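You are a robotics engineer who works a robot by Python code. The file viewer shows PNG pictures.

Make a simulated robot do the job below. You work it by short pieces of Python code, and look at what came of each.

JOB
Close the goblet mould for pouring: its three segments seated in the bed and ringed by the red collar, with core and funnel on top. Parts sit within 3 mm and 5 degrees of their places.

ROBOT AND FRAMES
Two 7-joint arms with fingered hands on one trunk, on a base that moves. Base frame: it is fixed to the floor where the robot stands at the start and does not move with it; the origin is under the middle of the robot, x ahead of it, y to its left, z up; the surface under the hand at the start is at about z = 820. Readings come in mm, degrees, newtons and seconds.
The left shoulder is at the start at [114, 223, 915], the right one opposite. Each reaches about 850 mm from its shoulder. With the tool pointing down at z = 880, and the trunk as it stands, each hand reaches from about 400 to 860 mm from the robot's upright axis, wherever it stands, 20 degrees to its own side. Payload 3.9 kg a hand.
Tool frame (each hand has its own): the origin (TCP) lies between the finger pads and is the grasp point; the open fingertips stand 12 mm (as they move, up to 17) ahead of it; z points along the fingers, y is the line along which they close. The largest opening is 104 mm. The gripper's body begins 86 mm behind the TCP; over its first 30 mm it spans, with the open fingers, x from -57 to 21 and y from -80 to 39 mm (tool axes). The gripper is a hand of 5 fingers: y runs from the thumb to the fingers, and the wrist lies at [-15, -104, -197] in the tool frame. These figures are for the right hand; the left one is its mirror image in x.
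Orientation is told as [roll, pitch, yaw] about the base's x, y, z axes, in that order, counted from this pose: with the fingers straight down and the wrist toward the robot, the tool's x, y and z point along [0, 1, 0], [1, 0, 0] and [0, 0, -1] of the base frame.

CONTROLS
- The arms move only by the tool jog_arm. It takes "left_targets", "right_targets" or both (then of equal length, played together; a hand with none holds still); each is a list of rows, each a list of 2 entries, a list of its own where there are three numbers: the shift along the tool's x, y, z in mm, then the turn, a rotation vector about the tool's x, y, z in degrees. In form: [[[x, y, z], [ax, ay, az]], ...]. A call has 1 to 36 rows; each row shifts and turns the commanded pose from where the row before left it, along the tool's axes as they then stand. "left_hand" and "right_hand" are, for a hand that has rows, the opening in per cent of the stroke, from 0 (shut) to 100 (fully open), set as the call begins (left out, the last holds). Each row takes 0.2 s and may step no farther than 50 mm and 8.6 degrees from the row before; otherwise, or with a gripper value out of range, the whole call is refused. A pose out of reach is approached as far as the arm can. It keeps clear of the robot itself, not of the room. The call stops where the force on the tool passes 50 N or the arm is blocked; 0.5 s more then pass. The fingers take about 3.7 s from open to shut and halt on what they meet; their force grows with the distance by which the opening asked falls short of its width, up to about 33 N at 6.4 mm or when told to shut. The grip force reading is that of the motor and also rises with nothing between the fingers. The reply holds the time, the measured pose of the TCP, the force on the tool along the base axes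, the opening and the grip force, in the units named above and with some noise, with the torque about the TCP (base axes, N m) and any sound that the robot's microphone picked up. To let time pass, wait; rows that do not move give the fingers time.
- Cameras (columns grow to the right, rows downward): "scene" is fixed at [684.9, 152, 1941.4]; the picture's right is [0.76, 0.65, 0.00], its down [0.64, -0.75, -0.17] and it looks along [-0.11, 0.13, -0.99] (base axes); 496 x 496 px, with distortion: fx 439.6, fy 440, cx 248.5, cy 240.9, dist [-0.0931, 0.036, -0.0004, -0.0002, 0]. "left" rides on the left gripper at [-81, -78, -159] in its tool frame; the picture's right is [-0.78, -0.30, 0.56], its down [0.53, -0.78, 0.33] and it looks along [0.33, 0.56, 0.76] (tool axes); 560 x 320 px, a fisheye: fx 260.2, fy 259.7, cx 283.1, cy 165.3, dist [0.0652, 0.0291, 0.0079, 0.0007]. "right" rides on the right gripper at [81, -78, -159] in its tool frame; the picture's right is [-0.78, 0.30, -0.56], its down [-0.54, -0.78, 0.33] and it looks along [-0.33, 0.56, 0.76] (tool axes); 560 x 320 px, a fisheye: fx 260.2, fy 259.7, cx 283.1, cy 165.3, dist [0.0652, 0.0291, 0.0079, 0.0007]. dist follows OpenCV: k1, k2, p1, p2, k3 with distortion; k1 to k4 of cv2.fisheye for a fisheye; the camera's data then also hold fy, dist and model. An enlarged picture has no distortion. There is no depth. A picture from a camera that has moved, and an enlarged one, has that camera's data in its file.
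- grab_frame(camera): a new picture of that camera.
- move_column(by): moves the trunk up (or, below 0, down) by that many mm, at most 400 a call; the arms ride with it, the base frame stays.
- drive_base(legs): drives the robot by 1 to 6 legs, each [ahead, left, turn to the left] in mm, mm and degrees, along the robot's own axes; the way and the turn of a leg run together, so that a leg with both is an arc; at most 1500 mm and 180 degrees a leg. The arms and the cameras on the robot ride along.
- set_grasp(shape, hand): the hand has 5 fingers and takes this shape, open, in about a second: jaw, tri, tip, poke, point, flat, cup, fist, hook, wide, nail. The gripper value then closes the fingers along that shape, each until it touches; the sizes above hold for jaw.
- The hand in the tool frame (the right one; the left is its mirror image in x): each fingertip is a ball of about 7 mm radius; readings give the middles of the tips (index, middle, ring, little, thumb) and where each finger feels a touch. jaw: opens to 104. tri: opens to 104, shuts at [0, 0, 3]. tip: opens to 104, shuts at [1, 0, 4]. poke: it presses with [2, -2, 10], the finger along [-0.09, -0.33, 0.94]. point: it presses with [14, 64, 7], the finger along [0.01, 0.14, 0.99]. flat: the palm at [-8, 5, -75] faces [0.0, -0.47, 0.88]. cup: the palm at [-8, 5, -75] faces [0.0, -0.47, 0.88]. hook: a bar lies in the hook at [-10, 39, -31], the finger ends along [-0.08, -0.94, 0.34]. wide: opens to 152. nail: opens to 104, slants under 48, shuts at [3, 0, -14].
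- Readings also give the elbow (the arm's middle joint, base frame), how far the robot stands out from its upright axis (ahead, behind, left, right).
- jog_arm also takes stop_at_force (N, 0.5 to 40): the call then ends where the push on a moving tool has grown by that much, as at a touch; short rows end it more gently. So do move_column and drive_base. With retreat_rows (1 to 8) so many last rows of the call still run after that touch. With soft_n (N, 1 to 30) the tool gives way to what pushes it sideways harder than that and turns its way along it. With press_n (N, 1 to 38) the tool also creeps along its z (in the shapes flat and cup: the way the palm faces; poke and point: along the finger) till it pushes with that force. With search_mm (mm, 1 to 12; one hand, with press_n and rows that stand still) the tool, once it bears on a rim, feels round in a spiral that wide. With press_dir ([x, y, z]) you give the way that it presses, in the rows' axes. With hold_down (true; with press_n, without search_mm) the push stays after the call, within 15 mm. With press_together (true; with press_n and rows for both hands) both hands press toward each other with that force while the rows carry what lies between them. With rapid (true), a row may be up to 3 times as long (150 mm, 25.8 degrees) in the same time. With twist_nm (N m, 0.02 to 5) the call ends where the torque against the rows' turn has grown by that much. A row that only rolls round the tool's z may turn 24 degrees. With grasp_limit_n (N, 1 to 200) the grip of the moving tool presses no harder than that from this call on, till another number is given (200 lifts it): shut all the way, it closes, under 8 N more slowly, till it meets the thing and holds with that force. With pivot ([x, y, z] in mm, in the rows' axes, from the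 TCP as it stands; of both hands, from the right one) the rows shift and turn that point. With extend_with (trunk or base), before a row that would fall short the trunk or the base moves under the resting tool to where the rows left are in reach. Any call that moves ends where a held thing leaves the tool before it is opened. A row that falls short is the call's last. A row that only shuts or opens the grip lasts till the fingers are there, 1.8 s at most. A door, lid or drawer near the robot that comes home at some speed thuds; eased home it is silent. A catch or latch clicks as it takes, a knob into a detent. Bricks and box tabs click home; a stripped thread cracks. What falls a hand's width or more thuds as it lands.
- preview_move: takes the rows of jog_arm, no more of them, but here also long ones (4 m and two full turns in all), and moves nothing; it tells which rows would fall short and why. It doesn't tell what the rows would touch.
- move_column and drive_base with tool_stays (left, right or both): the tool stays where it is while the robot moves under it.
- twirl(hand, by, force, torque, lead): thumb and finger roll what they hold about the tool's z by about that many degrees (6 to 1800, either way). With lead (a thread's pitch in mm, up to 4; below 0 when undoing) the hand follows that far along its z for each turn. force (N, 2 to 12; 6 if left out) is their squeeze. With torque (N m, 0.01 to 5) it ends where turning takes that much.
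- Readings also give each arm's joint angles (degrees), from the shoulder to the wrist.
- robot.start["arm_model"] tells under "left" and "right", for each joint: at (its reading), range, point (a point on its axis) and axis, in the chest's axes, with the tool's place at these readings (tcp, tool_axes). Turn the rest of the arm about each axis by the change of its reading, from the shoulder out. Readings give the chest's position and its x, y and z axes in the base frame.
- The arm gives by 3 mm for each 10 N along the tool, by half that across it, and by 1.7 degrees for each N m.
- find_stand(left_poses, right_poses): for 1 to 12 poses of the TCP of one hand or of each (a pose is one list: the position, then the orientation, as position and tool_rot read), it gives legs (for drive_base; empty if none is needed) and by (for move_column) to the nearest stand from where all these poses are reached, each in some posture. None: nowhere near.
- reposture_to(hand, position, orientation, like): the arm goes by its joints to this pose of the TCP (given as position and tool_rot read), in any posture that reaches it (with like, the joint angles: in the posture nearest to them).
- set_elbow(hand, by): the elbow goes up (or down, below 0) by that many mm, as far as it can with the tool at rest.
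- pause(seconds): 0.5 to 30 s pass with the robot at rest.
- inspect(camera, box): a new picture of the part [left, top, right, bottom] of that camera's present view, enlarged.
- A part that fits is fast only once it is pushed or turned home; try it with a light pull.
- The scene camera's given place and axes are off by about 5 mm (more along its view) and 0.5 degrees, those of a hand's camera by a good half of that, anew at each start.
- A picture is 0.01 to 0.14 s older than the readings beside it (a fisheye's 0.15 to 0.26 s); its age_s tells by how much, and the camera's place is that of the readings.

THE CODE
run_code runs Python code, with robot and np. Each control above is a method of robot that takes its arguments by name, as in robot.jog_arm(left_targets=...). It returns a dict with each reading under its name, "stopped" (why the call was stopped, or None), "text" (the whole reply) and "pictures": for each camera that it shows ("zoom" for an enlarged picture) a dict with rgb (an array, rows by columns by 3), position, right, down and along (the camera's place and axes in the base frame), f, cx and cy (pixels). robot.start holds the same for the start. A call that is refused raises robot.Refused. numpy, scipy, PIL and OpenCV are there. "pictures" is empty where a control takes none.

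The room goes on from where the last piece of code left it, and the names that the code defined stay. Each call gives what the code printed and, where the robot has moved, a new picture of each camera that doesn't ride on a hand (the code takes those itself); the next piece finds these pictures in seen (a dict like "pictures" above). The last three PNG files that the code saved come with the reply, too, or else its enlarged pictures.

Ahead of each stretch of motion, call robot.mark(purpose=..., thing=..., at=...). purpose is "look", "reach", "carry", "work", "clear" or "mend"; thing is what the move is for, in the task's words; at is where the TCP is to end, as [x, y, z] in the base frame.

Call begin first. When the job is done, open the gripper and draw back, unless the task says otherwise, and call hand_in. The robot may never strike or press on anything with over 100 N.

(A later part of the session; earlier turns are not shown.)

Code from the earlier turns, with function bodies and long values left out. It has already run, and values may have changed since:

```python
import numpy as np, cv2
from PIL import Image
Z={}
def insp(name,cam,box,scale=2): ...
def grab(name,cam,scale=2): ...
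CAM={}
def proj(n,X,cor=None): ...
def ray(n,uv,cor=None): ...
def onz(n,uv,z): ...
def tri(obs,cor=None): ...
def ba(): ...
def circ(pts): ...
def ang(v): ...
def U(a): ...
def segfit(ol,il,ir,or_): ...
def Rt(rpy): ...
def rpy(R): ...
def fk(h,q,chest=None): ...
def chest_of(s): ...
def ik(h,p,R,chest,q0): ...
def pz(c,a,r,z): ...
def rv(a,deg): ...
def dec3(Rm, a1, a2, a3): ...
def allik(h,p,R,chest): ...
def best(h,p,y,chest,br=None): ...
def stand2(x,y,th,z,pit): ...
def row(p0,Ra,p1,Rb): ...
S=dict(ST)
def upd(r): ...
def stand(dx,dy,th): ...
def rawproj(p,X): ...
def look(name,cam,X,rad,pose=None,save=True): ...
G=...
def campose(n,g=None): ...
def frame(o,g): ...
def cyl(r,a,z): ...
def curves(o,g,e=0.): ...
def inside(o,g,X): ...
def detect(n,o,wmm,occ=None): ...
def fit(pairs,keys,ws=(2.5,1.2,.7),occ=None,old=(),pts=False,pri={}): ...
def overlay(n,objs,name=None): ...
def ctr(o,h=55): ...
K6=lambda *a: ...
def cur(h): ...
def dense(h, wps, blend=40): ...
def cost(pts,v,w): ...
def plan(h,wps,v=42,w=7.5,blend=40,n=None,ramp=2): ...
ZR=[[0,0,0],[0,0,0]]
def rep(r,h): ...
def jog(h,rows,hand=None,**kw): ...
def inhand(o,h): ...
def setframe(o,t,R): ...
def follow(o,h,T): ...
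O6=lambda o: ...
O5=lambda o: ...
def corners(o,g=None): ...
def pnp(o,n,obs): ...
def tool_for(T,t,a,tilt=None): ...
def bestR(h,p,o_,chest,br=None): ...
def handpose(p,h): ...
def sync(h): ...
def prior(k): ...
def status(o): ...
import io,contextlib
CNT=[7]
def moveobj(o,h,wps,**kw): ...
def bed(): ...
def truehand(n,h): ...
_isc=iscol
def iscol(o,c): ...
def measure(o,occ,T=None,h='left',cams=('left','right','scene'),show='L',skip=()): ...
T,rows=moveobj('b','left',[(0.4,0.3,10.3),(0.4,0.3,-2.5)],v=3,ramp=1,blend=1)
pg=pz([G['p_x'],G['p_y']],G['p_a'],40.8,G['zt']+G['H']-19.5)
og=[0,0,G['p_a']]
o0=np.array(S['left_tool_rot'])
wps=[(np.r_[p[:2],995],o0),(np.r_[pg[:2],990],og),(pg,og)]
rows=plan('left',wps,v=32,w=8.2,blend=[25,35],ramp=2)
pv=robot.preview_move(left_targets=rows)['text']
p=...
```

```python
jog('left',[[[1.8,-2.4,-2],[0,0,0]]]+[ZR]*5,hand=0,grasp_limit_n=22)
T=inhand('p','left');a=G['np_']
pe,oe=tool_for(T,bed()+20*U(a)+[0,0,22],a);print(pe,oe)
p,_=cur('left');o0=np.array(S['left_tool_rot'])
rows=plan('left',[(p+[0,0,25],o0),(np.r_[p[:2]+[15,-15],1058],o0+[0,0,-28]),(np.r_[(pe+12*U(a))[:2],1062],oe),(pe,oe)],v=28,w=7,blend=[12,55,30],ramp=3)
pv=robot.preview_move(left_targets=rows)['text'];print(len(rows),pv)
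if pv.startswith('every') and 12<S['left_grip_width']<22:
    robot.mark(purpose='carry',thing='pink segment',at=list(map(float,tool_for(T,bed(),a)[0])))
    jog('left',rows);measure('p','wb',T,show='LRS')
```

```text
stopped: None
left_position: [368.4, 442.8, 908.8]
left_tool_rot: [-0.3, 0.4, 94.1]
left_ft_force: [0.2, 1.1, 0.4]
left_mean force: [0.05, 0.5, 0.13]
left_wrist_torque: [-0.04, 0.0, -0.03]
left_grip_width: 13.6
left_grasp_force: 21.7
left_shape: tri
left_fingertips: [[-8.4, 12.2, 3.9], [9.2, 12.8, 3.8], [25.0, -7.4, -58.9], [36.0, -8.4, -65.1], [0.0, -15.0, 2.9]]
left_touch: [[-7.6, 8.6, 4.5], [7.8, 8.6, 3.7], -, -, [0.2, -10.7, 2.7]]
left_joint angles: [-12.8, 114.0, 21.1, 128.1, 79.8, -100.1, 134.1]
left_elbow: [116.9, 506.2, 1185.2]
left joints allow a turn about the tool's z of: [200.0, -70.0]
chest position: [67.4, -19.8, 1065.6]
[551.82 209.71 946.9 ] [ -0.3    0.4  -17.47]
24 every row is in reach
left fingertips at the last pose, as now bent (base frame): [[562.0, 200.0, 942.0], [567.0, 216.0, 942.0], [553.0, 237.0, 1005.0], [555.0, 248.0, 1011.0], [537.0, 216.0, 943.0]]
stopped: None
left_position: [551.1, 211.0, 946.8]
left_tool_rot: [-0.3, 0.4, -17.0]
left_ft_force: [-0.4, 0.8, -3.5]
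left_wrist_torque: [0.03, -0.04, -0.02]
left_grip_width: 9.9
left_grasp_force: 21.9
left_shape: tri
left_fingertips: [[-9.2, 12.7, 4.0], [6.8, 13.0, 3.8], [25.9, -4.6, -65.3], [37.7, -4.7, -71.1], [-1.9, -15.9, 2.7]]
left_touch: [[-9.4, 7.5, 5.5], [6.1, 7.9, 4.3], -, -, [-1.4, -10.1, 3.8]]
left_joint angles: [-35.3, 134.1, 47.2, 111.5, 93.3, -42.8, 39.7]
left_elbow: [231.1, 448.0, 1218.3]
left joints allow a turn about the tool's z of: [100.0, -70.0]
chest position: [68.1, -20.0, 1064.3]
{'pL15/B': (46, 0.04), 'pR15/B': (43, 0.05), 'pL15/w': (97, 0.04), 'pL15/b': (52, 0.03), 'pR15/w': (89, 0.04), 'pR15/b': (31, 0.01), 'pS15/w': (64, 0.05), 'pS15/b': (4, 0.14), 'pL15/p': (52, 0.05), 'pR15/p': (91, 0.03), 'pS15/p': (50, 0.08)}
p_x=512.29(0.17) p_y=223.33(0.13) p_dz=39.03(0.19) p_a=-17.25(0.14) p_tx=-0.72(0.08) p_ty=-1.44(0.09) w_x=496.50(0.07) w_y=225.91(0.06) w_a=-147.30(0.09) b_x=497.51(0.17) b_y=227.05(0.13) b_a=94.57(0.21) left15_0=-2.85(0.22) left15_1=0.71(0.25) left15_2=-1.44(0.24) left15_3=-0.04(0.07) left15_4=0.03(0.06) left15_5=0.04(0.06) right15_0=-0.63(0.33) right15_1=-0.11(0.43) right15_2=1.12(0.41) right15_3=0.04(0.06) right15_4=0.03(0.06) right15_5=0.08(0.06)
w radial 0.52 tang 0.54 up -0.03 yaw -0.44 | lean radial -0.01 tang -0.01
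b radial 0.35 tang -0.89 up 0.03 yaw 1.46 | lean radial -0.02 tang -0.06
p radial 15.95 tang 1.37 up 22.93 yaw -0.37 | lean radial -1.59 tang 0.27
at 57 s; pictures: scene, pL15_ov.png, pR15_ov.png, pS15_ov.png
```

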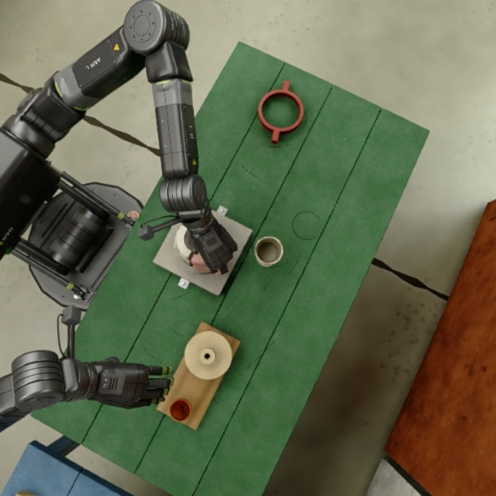

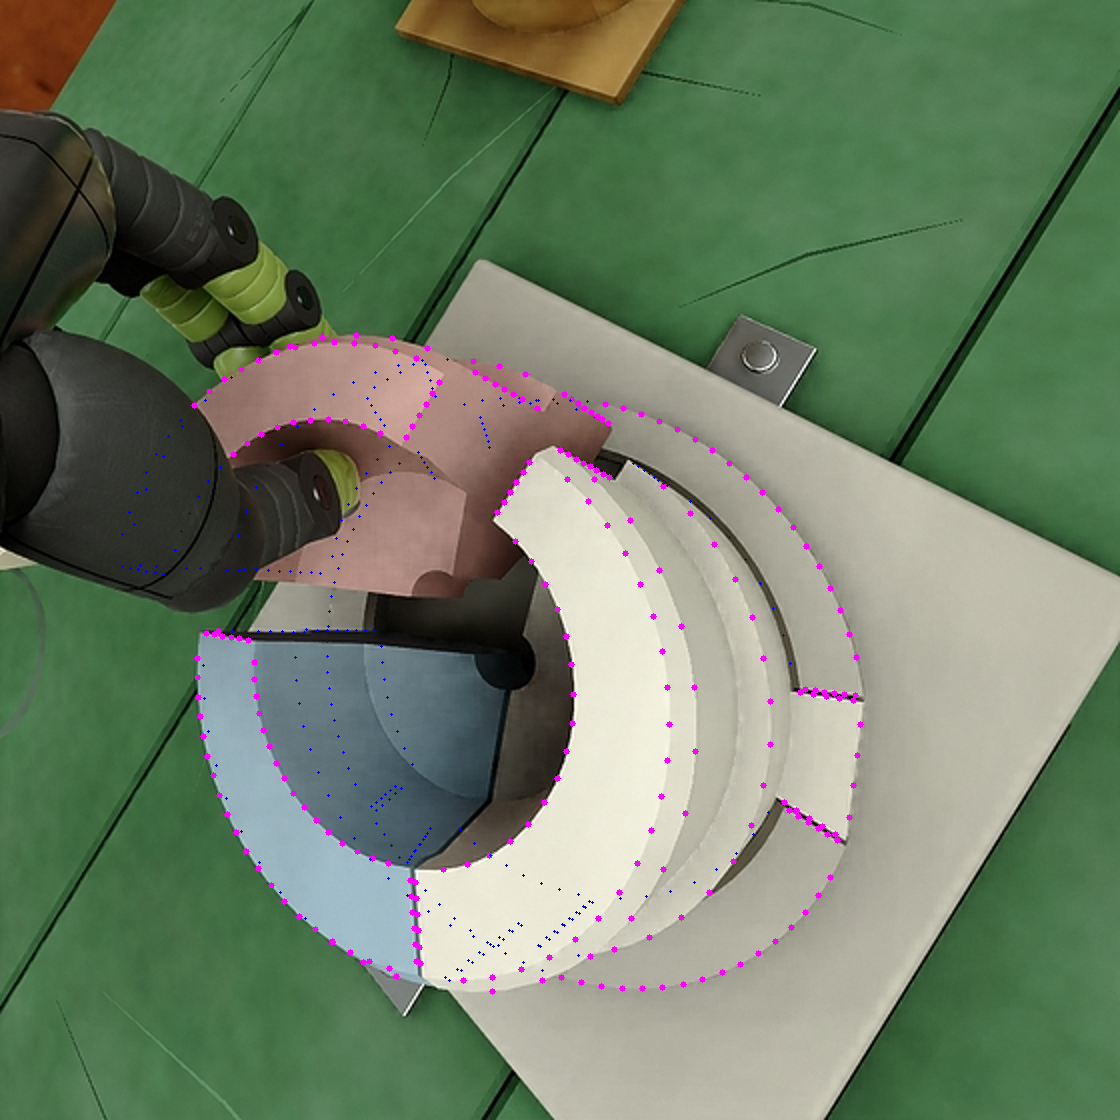

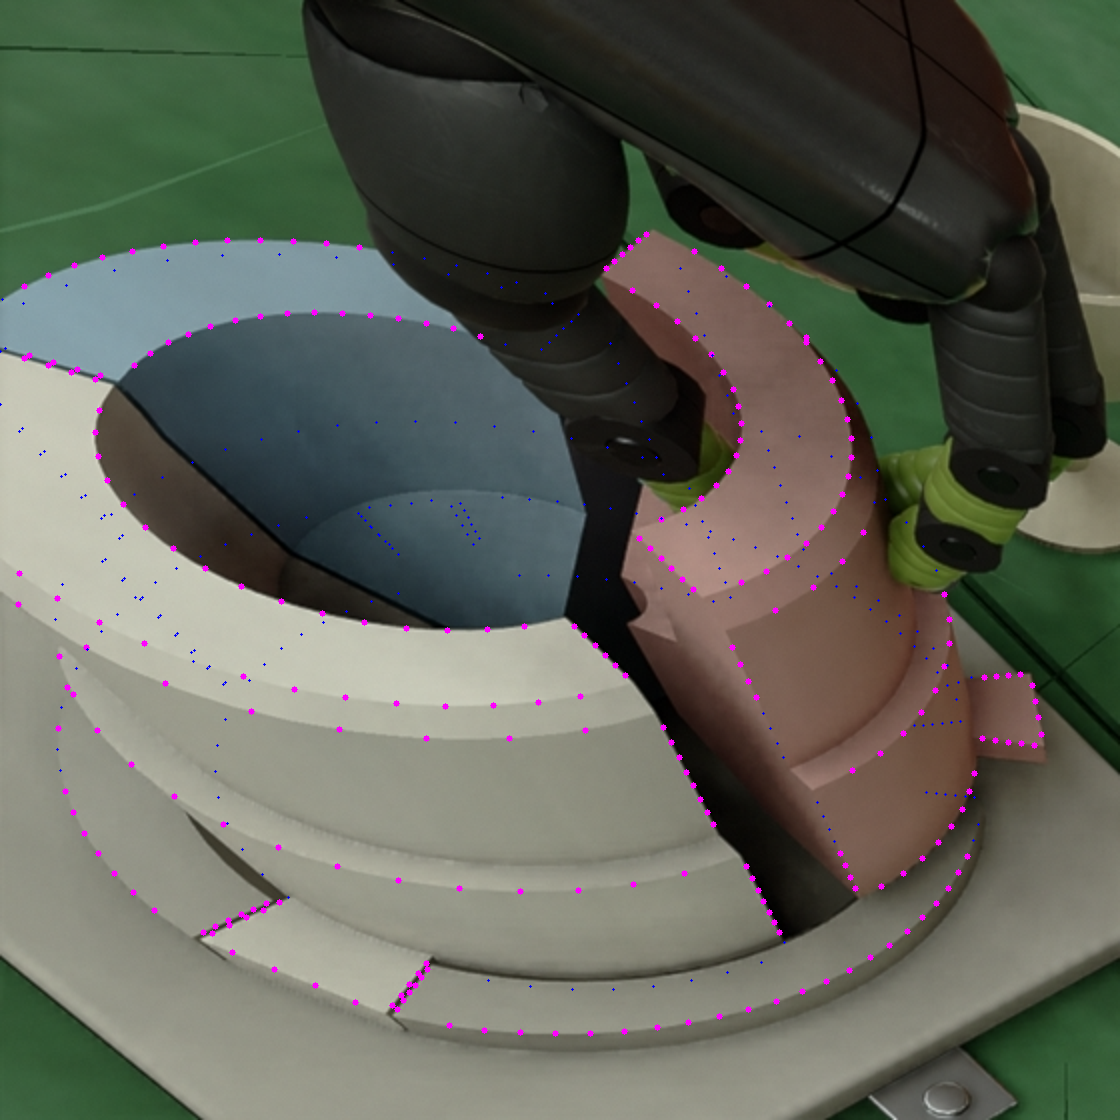

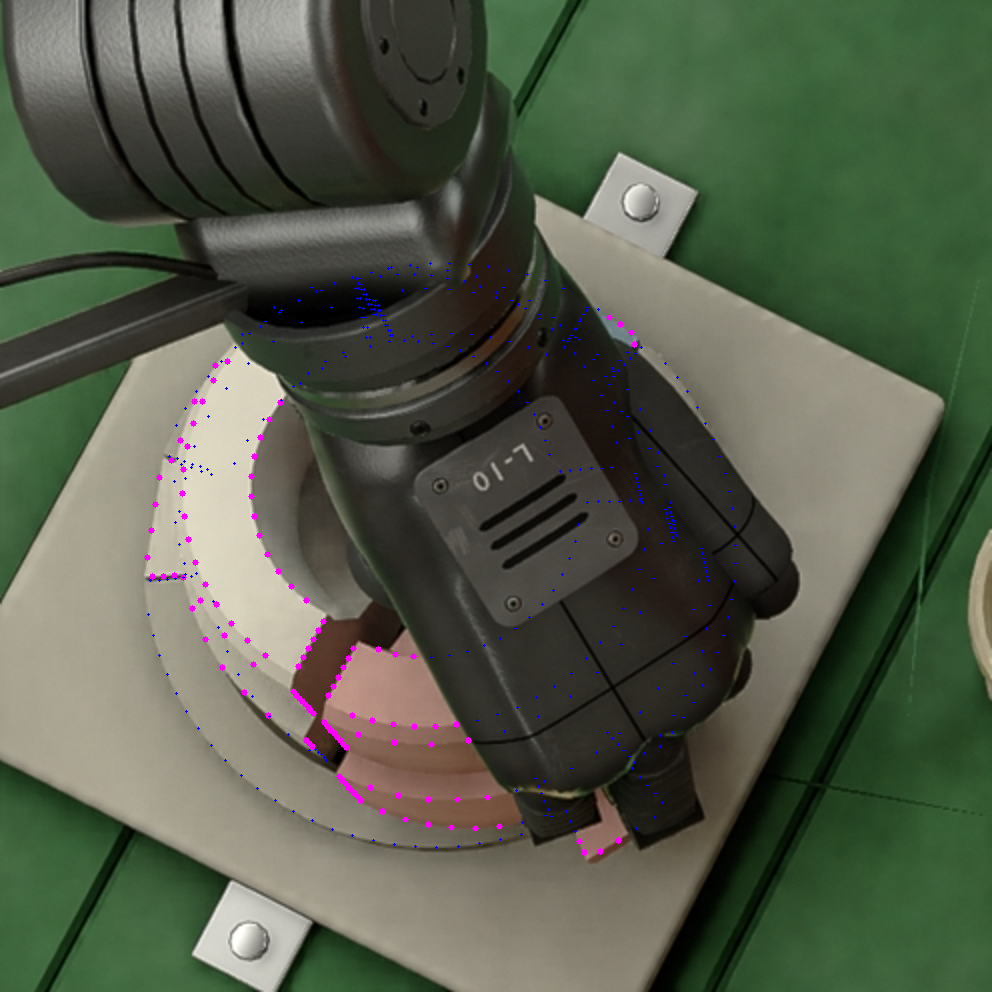

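```python
T,rows=moveobj('p','left',[(1.2,0.1,12.5)],v=6,ramp=1)
jog('left',rows);measure('p','wb',T,show='R')
```

```text
stopped: None
left_position: [540.7, 214.6, 936.3]
left_tool_rot: [0.3, 2.2, -16.8]
left_ft_force: [-0.8, 0.4, -2.2]
left_wrist_torque: [0.0, -0.01, -0.03]
left_grip_width: 9.8
left_grasp_force: 22.3
left_shape: tri
left_fingertips: [[-9.2, 12.7, 4.0], [7.3, 11.3, 3.9], [25.9, -4.6, -65.3], [37.7, -4.7, -71.1], [-2.1, -15.5, 3.7]]
left_touch: [[-9.1, 8.4, 4.6], [6.3, 8.5, 3.9], -, -, [-2.4, -11.3, 4.6]]
left_joint angles: [-35.1, 134.2, 46.0, 113.3, 92.3, -43.5, 41.2]
left_elbow: [231.1, 448.0, 1218.3]
left joints allow a turn about the tool's z of: [110.0, -70.0]
chest position: [68.1, -20.1, 1064.3]
{'pL16/B': (50, 0.09), 'pR16/B': (48, 0.05), 'pL16/w': (98, 0.06), 'pL16/b': (44, 0.02), 'pR16/w': (88, 0.04), 'pR16/b': (22, 0.02), 'pS16/w': (57, 0.04), 'pS16/b': (7, 0.09), 'pL16/p': (50, 0.07), 'pR16/p': (89, 0.04), 'pS16/p': (49, 0.11)}
p_x=498.26(0.18) p_y=223.82(0.15) p_dz=27.23(0.20) p_a=-14.18(0.15) p_tx=0.20(0.09) p_ty=-0.30(0.09) w_x=496.57(0.07) w_y=225.88(0.07) w_a=-147.38(0.09) b_x=497.60(0.19) b_y=227.04(0.14) b_a=94.60(0.23) left16_0=-0.70(0.22) left16_1=1.28(0.26) left16_2=-1.02(0.23) left16_3=0.09(0.07) left16_4=0.12(0.07) left16_5=-0.41(0.07) right16_0=-0.41(0.34) right16_1=0.06(0.45) right16_2=1.30(0.43) right16_3=0.06(0.06) right16_4=-0.02(0.06) right16_5=0.09(0.06)
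w radial 0.47 tang 0.61 up -0.03 yaw -0.52 | lean radial -0.01 tang -0.01
b radial 0.34 tang -0.99 up 0.03 yaw 1.48 | lean radial -0.02 tang -0.06
p radial 2.37 tang -2.23 up 11.13 yaw 2.69 | lean radial -0.23 tang -0.28
at 58 s; pictures: scene, pR16_ov.png
```

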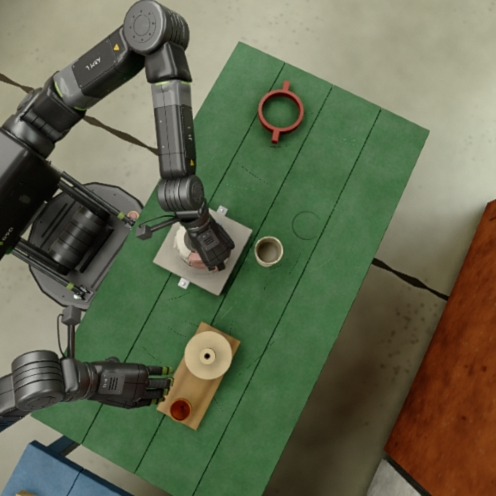

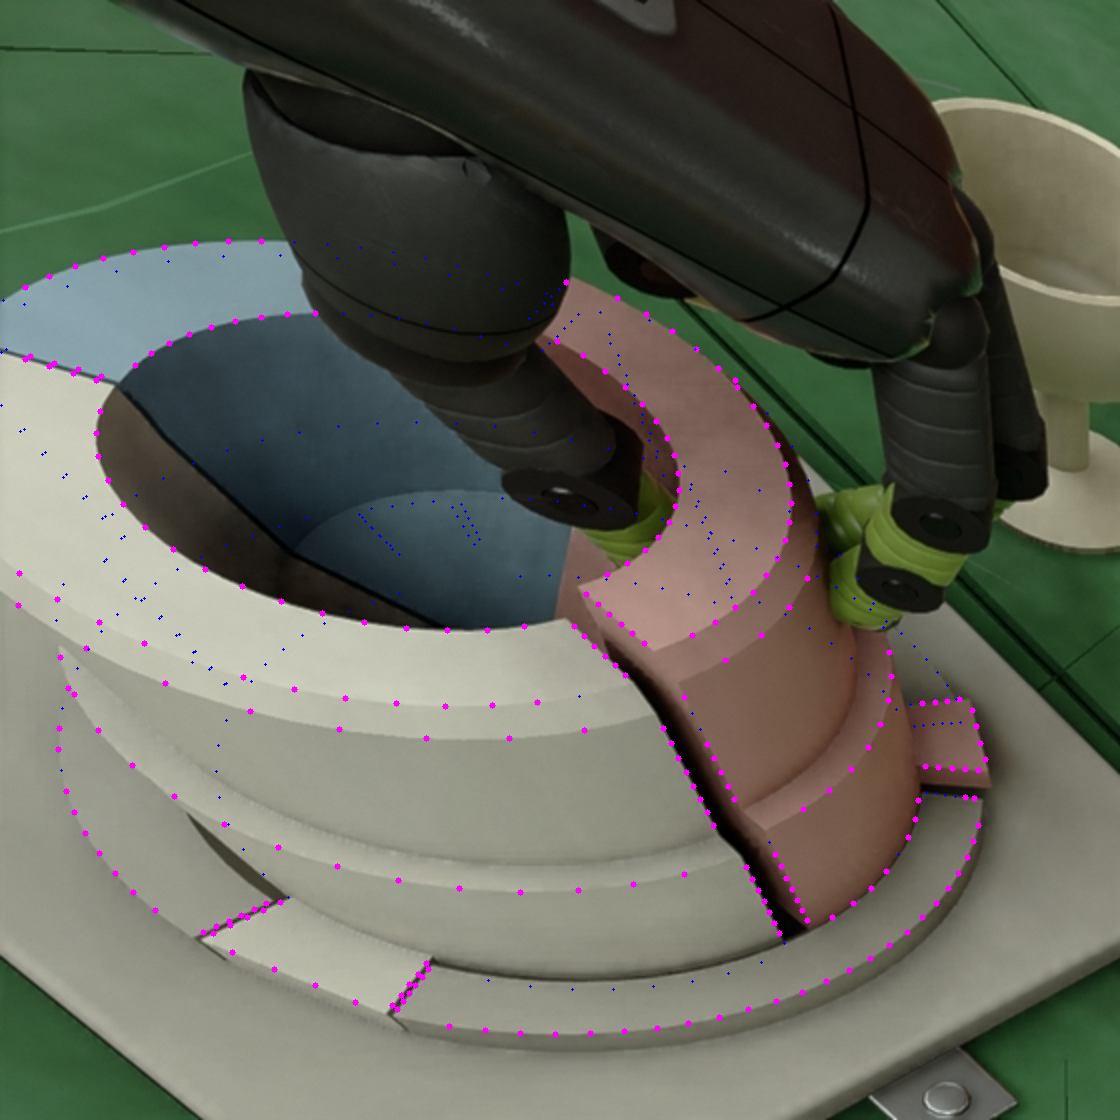

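```python
T,rows=moveobj('p','left',[(0.3,0,10.3),(0.3,0,-2.5)],v=3,w=1.5,ramp=1,blend=1)
jog('left',rows+[ZR]*2,stop_at_force=7);measure('p','wb',T,show='LR')
```

```text
stopped: None
left_position: [538.5, 214.7, 924.5]
left_tool_rot: [-0.2, 2.4, -19.6]
left_ft_force: [-0.3, 0.9, 4.6]
left_mean force: [-0.66, 0.29, 3.57]
left_wrist_torque: [-0.01, 0.02, -0.01]
left_grip_width: 10.2
left_grasp_force: 22.5
left_shape: tri
left_fingertips: [[-9.2, 12.7, 4.0], [7.3, 11.3, 3.9], [25.9, -4.6, -65.3], [37.7, -4.7, -71.1], [-2.1, -15.5, 3.7]]
left_touch: [[-9.3, 7.8, 5.5], [6.0, 8.5, 3.6], -, -, [-2.6, -12.2, 3.6]]
left_joint angles: [-36.8, 133.1, 45.8, 113.2, 92.7, -41.7, 37.3]
left_elbow: [232.4, 452.6, 1213.0]
left joints allow a turn about the tool's z of: [100.0, -80.0]
chest position: [67.0, -20.3, 1065.7]
{'pL17/B': (52, 0.03), 'pR17/B': (61, 0.06), 'pL17/w': (90, 0.03), 'pL17/b': (44, 0.02), 'pR17/w': (88, 0.04), 'pR17/b': (22, 0.01), 'pS17/w': (63, 0.04), 'pS17/b': (6, 0.2), 'pL17/p': (35, 0.04), 'pR17/p': (89, 0.03), 'pS17/p': (43, 0.04)}
p_x=496.17(0.17) p_y=226.96(0.15) p_dz=16.20(0.19) p_a=-16.93(0.13) p_tx=-0.01(0.09) p_ty=0.07(0.09) w_x=496.52(0.07) w_y=225.92(0.06) w_a=-147.35(0.09) b_x=497.08(0.20) b_y=227.24(0.14) b_a=94.20(0.26) left17_0=-1.23(0.21) left17_1=-0.05(0.25) left17_2=0.22(0.21) left17_3=0.04(0.07) left17_4=0.03(0.06) left17_5=-0.05(0.06) right17_0=-0.38(0.34) right17_1=0.01(0.43) right17_2=1.23(0.41) right17_3=0.08(0.06) right17_4=-0.02(0.06) right17_5=0.08(0.06)
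w radial 0.49 tang 0.55 up -0.03 yaw -0.49 | lean radial -0.01 tang -0.01
b radial 0.56 tang -0.47 up 0.03 yaw 1.08 | lean radial -0.02 tang -0.06
p radial -0.54 tang 0.17 up 0.10 yaw -0.06 | lean radial 0.07 tang 0.03
at 60 s; pictures: scene, pL17_ov.png, pR17_ov.png
```

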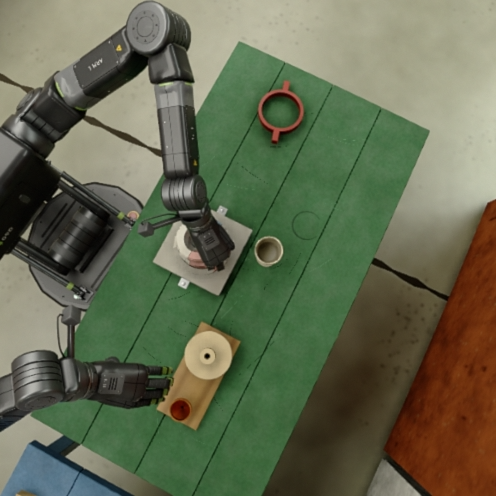

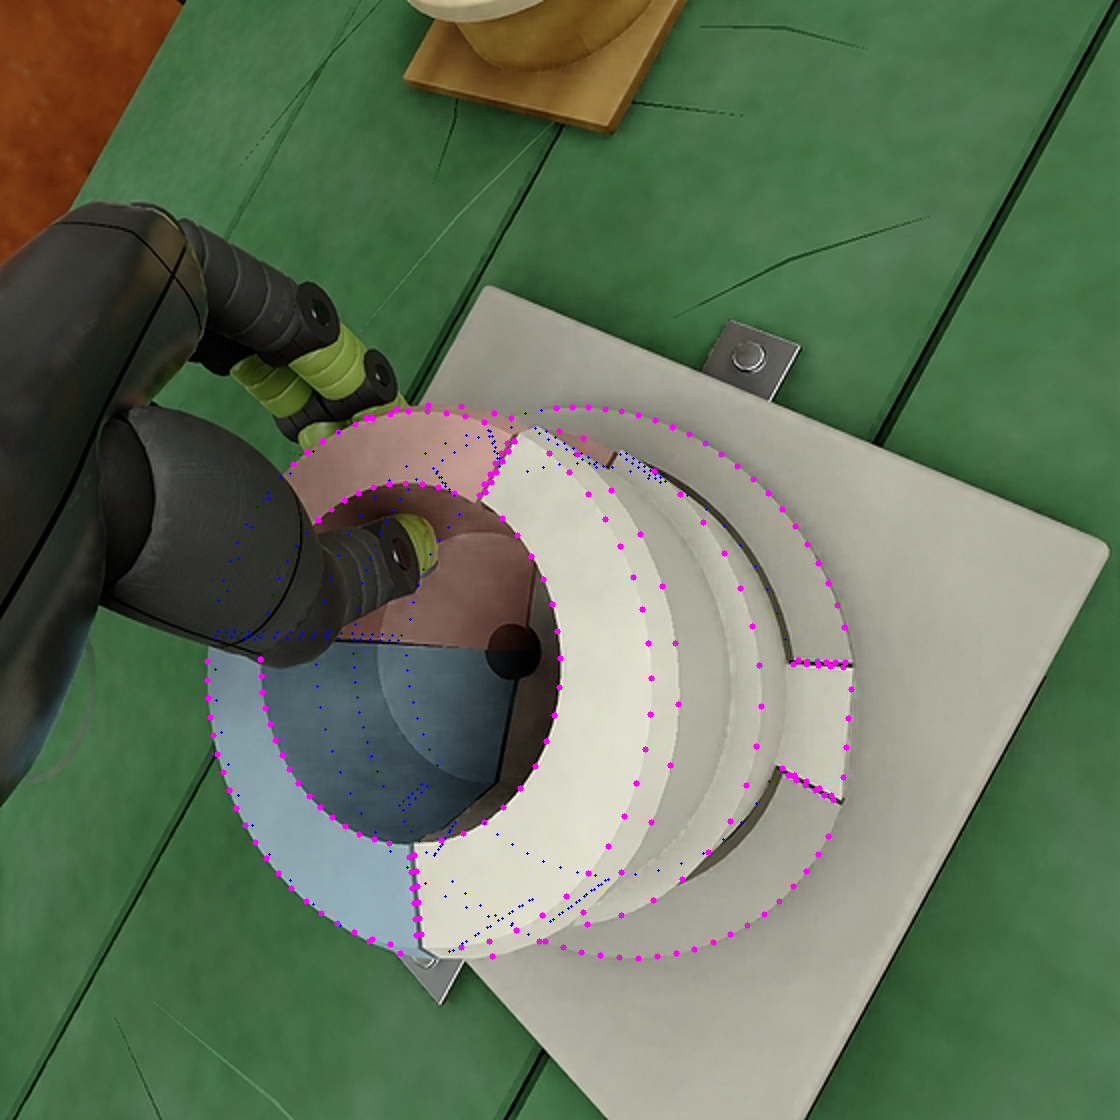

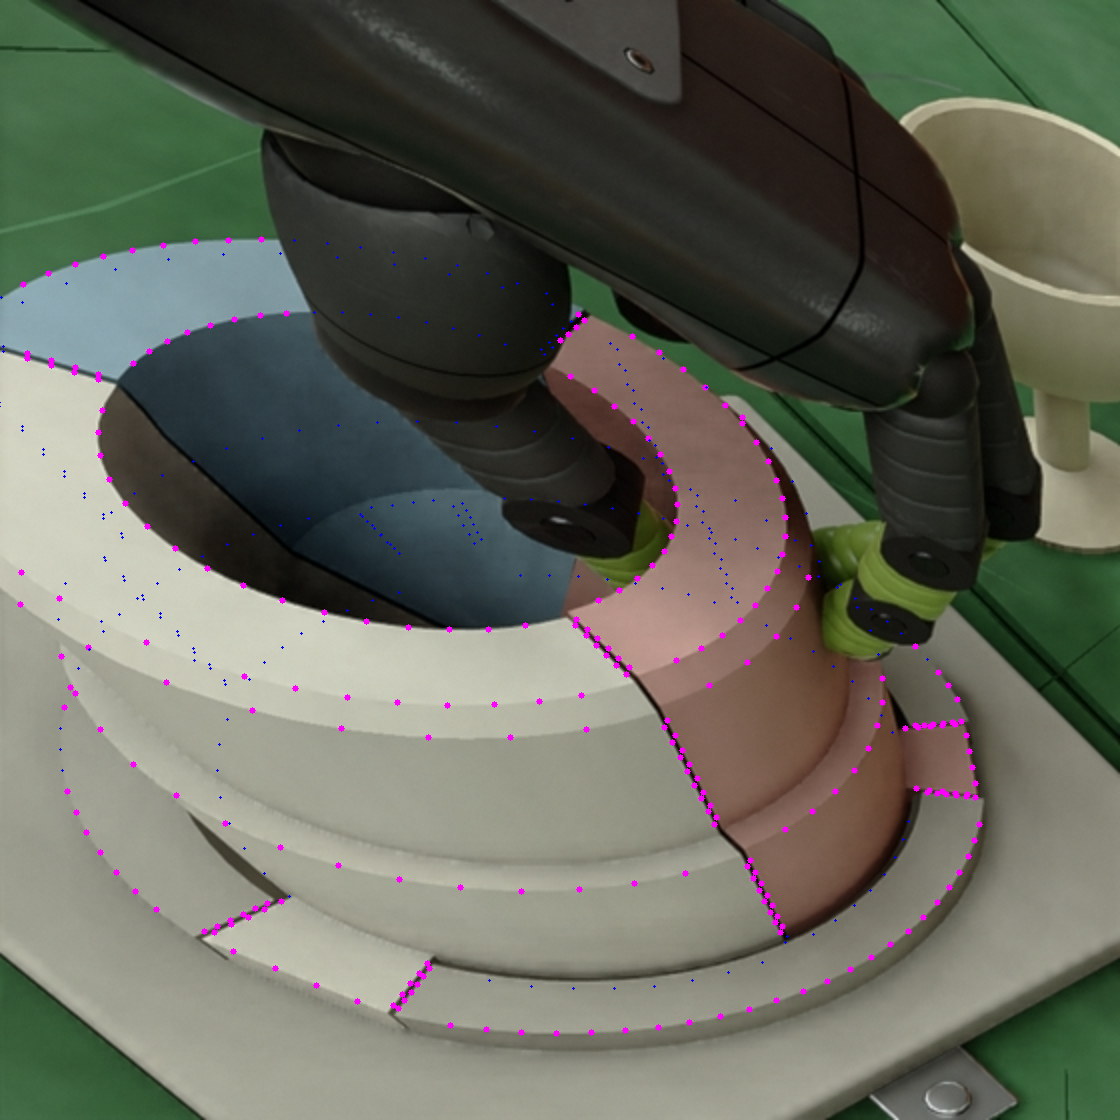

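```python
pc=np.array([G['c_x'],G['c_y'],0])-4*U(118);oc=[0,0,28]
p,_=cur('left');o0=np.array(S['left_tool_rot'])
wps=[(np.r_[p[:2],1000],o0),([470,420,985],[0,0,5]),(pc+[0,0,900],oc)]
pv=robot.preview_move(left_targets=plan('left',wps+[(pc+[0,0,830],oc)],v=38,blend=[35,80,10]))['text'];print(pv)
if pv.startswith('every'):
    robot.mark(purpose='clear',thing='pink segment',at=[float(p[0]),float(p[1]),1000])
    jog('left',[ZR],hand=38)
    assert S['left_grip_width']>33
    robot.mark(purpose='reach',thing='red collar',at=[float(pc[0]),float(pc[1]),832])
    jog('left',plan('left',wps,v=38,blend=[35,80],ramp=3))
    r=upd(robot.set_grasp(shape='wide',hand='left'));rep(r,'left')
    look('cLb','left',ctr('c',40),130,'leftb',False)
    fit([('cLb','c')],K6('leftb'),ws=(4,2,1));overlay('cLb','c')
    p,Rh=truehand('cLb','left');print(pc,p,rpy(Rh))
def tips(n,h,tp):
    p,Rh=truehand(n,h);im=np.array(Image.fromarray(Z[n]['rgb']).resize((Z[n]['rgb'].shape[1]*2,)*2,Image.BICUBIC));t,R=campose(n)
    for q in tp:
        X=p+Rh@q;d=X-t;d/=np.linalg.norm(d);e1=np.cross(d,[0,0,1]);e1/=np.linalg.norm(e1);e2=np.cross(d,e1)
        for a in np.linspace(0,6.28,30): u=proj(n,X+7*(np.cos(a)*e1+np.sin(a)*e2));cv2.circle(im,(int(u[0]),int(u[1])),1,(255,0,255),-1)
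    Image.fromarray(im).save(n+'_tips.png')
tips('cLb','left',S['left_fingertips'])
measure('p','wb',cams=('right','scene'),show='S')
```

```text
every row is in reach
left fingertips at the last pose, as now bent (base frame): [[432.0, 634.0, 822.0], [424.0, 649.0, 822.0], [400.0, 657.0, 892.0], [395.0, 668.0, 897.0], [404.0, 628.0, 823.0]]
stopped: None
left_position: [537.5, 214.3, 925.0]
left_tool_rot: [-0.2, 2.4, -19.6]
left_ft_force: [0.7, 0.8, -0.3]
left_mean force: [0.16, -0.02, -0.46]
left_wrist_torque: [0.0, 0.0, 0.0]
left_grip_width: 39.6
left_grasp_force: 0.2
left_shape: tri
left_fingertips: [[-8.2, 25.8, 3.7], [7.6, 27.0, 4.2], [25.1, -7.3, -55.3], [36.5, -8.2, -61.9], [-0.1, -27.5, 3.3]]
left_joint angles: [-36.6, 133.2, 45.8, 113.1, 93.1, -41.9, 37.1]
left_elbow: [234.8, 453.4, 1214.6]
left joints allow a turn about the tool's z of: [100.0, -80.0]
chest position: [66.3, -21.8, 1064.5]
stopped: None
left_position: [418.3, 639.4, 896.0]
left_tool_rot: [-0.1, -0.1, 27.9]
left_ft_force: [-0.9, 1.0, -0.3]
left_wrist_torque: [-0.02, 0.03, 0.02]
left_grip_width: 39.6
left_grasp_force: 0.1
left_shape: tri
left_fingertips: [[-9.2, 26.5, 4.6], [7.6, 27.0, 4.2], [25.1, -7.0, -55.2], [36.5, -8.2, -61.9], [-0.1, -27.5, 3.3]]
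left_joint angles: [-10.6, 77.5, 39.3, 93.0, 68.4, -73.8, 16.2]
left_elbow: [43.6, 524.9, 999.1]
left joints allow a turn about the tool's z of: [100.0, -160.0]
chest position: [65.8, -19.4, 1064.2]
stopped: None
left_position: [418.4, 639.1, 895.9]
left_tool_rot: [-0.1, -0.1, 27.9]
left_ft_force: [-0.3, 0.1, 0.2]
left_wrist_torque: [0.0, 0.02, 0.0]
left_grip_width: 149.6
left_grasp_force: 0.0
left_shape: wide
left_fingertips: [[-5.8, 80.5, -11.9], [10.7, 81.9, -12.5], [28.6, 73.8, -11.8], [46.0, 69.1, -26.7], [0.6, -82.8, -13.0]]
left_joint angles: [-10.6, 77.5, 39.3, 93.1, 68.3, -73.8, 16.3]
left_elbow: [43.6, 524.9, 999.1]
chest position: [65.9, -19.5, 1064.2]
{'cLb/c': (90, 0.02)}
leftb_0=-0.17(0.47) leftb_1=-1.28(0.47) leftb_2=0.28(0.24) leftb_3=0.06(0.11) leftb_4=-0.02(0.10) leftb_5=-0.00(0.12)
[417.73 637.36   0.  ] [418.64 638.15 896.92] [-0.12  0.03 27.67]
{'pR18/B': (60, 0.07), 'pR18/w': (90, 0.04), 'pR18/b': (44, 0.02), 'pS18/w': (82, 0.06), 'pS18/b': (85, 0.05), 'pR18/p': (98, 0.03), 'pS18/p': (118, 0.05)}
p_x=496.66(0.13) p_y=227.50(0.12) p_dz=16.21(0.20) p_a=-17.43(0.10) p_tx=0.01(0.08) p_ty=0.08(0.08) w_x=496.56(0.07) w_y=225.91(0.07) w_a=-147.33(0.09) b_x=497.16(0.11) b_y=227.13(0.06) b_a=94.27(0.14) right18_0=-0.39(0.32) right18_1=-0.08(0.41) right18_2=0.72(0.37) right18_3=0.03(0.05) right18_4=-0.06(0.05) right18_5=0.01(0.06)
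w radial 0.47 tang 0.58 up -0.03 yaw -0.46 | lean radial -0.01 tang -0.01
b radial 0.45 tang -0.56 up 0.03 yaw 1.16 | lean radial -0.02 tang -0.06
p radial -0.22 tang 0.82 up 0.11 yaw -0.55 | lean radial 0.08 tang 0.01
at 68 s; pictures: scene, cLb_ov.png, cLb_tips.png, pS18_ov.png
```

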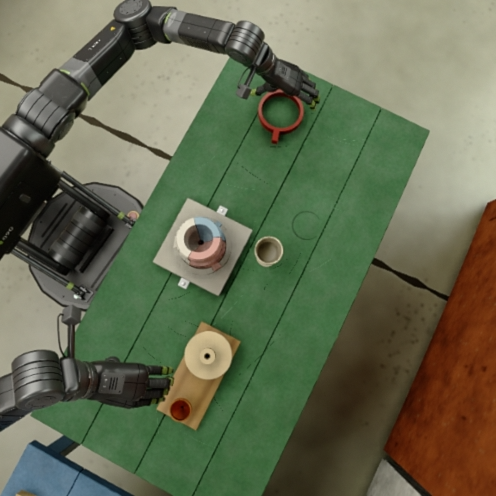

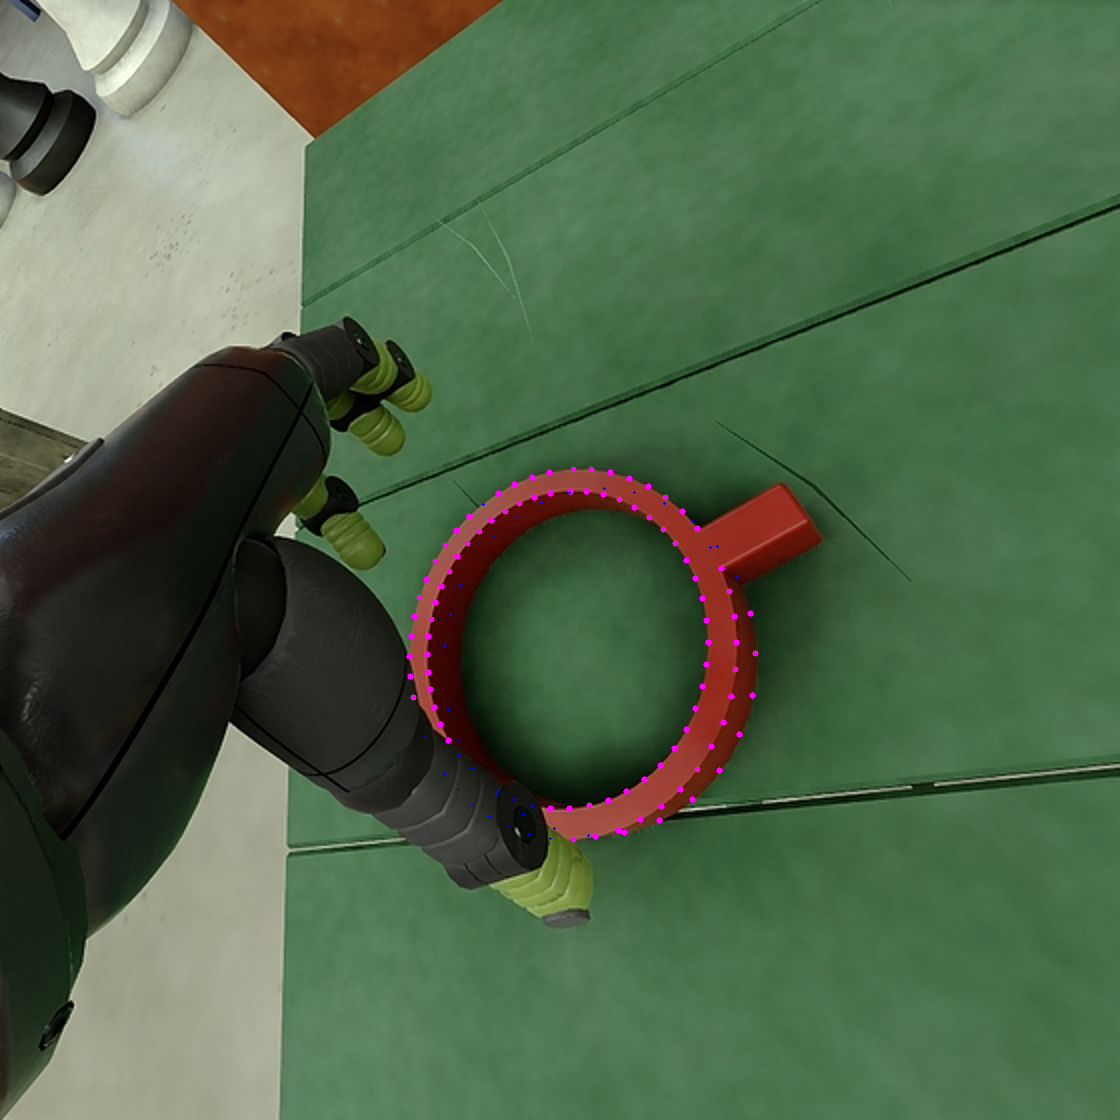

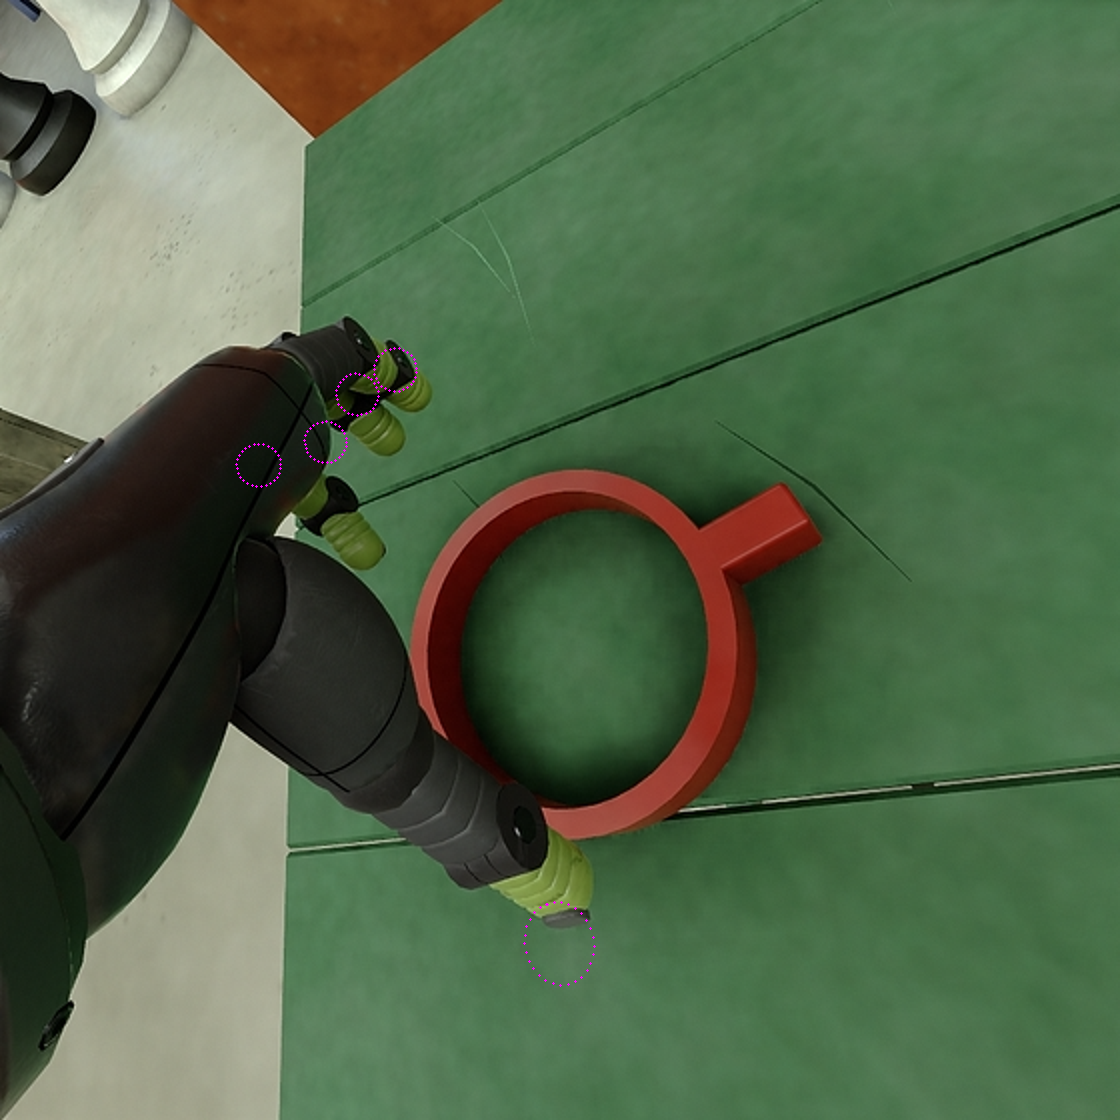

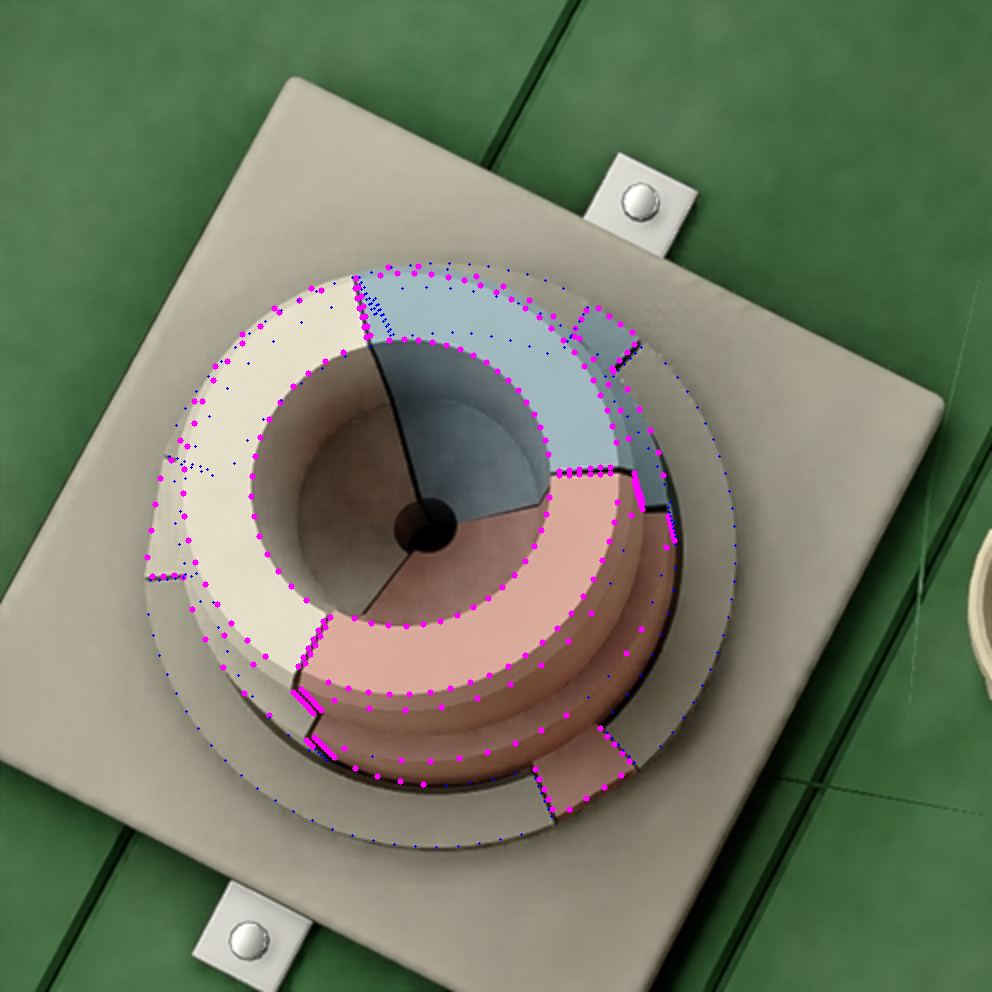

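```python
look('cLb','left',ctr('c',70),100,'leftb',False)
fit([('cLb','c')],K6('leftb'),ws=(4,2,1))
p,Rh=truehand('cLb','left');print(pc,p,rpy(Rh))
tips('cLb','left',S['left_fingertips'])
tips('pLa','left',[[-7.7, 28.4, 3.6], [8.9, 27.1, 4.1], [-1.1, -29.1, 3.5]])
tips('wL2','left',[[-9.4, 29.2, 4.2], [9.4, 29.7, 4.0],[0.8, -30.1, 3.2]])
for ye in (0,-15,-30):
    w_=[(pc+[0,0,826],oc),(pc+[0,0,890],oc),([470,380,985],[0,0,ye*.7]),(np.r_[bed()[:2],985],[0,0,ye]),(np.r_[bed()[:2],893],[0,0,ye])]
    print(ye,robot.preview_move(left_targets=plan('left',w_,v=38,blend=[0,35,80,10]))['text'])
```

```text
{'cLb/c': (90, 0.02)}
leftb_0=-0.15(0.47) leftb_1=-1.32(0.47) leftb_2=0.33(0.23) leftb_3=0.07(0.11) leftb_4=-0.02(0.10) leftb_5=-0.01(0.12)
[417.73 637.36   0.  ] [418.74 638.18 896.89] [-0.13  0.01 27.67]
0 every row is in reach
left fingertips at the last pose, as now bent (base frame): [[578.0, 220.0, 905.0], [579.0, 237.0, 904.0], [572.0, 254.0, 904.0], [566.0, 272.0, 920.0], [415.0, 226.0, 905.0]]
-15 every row is in reach
left fingertips at the last pose, as now bent (base frame): [[574.0, 199.0, 905.0], [579.0, 215.0, 904.0], [577.0, 233.0, 904.0], [576.0, 252.0, 920.0], [418.0, 247.0, 905.0]]
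-30 every row is in reach
left fingertips at the last pose, as now bent (base frame): [[565.0, 180.0, 905.0], [574.0, 194.0, 904.0], [577.0, 212.0, 904.0], [580.0, 231.0, 920.0], [427.0, 267.0, 905.0]]
at 68 s; pictures: scene, cLb_tips.png, pLa_tips.png, wL2_tips.png
```

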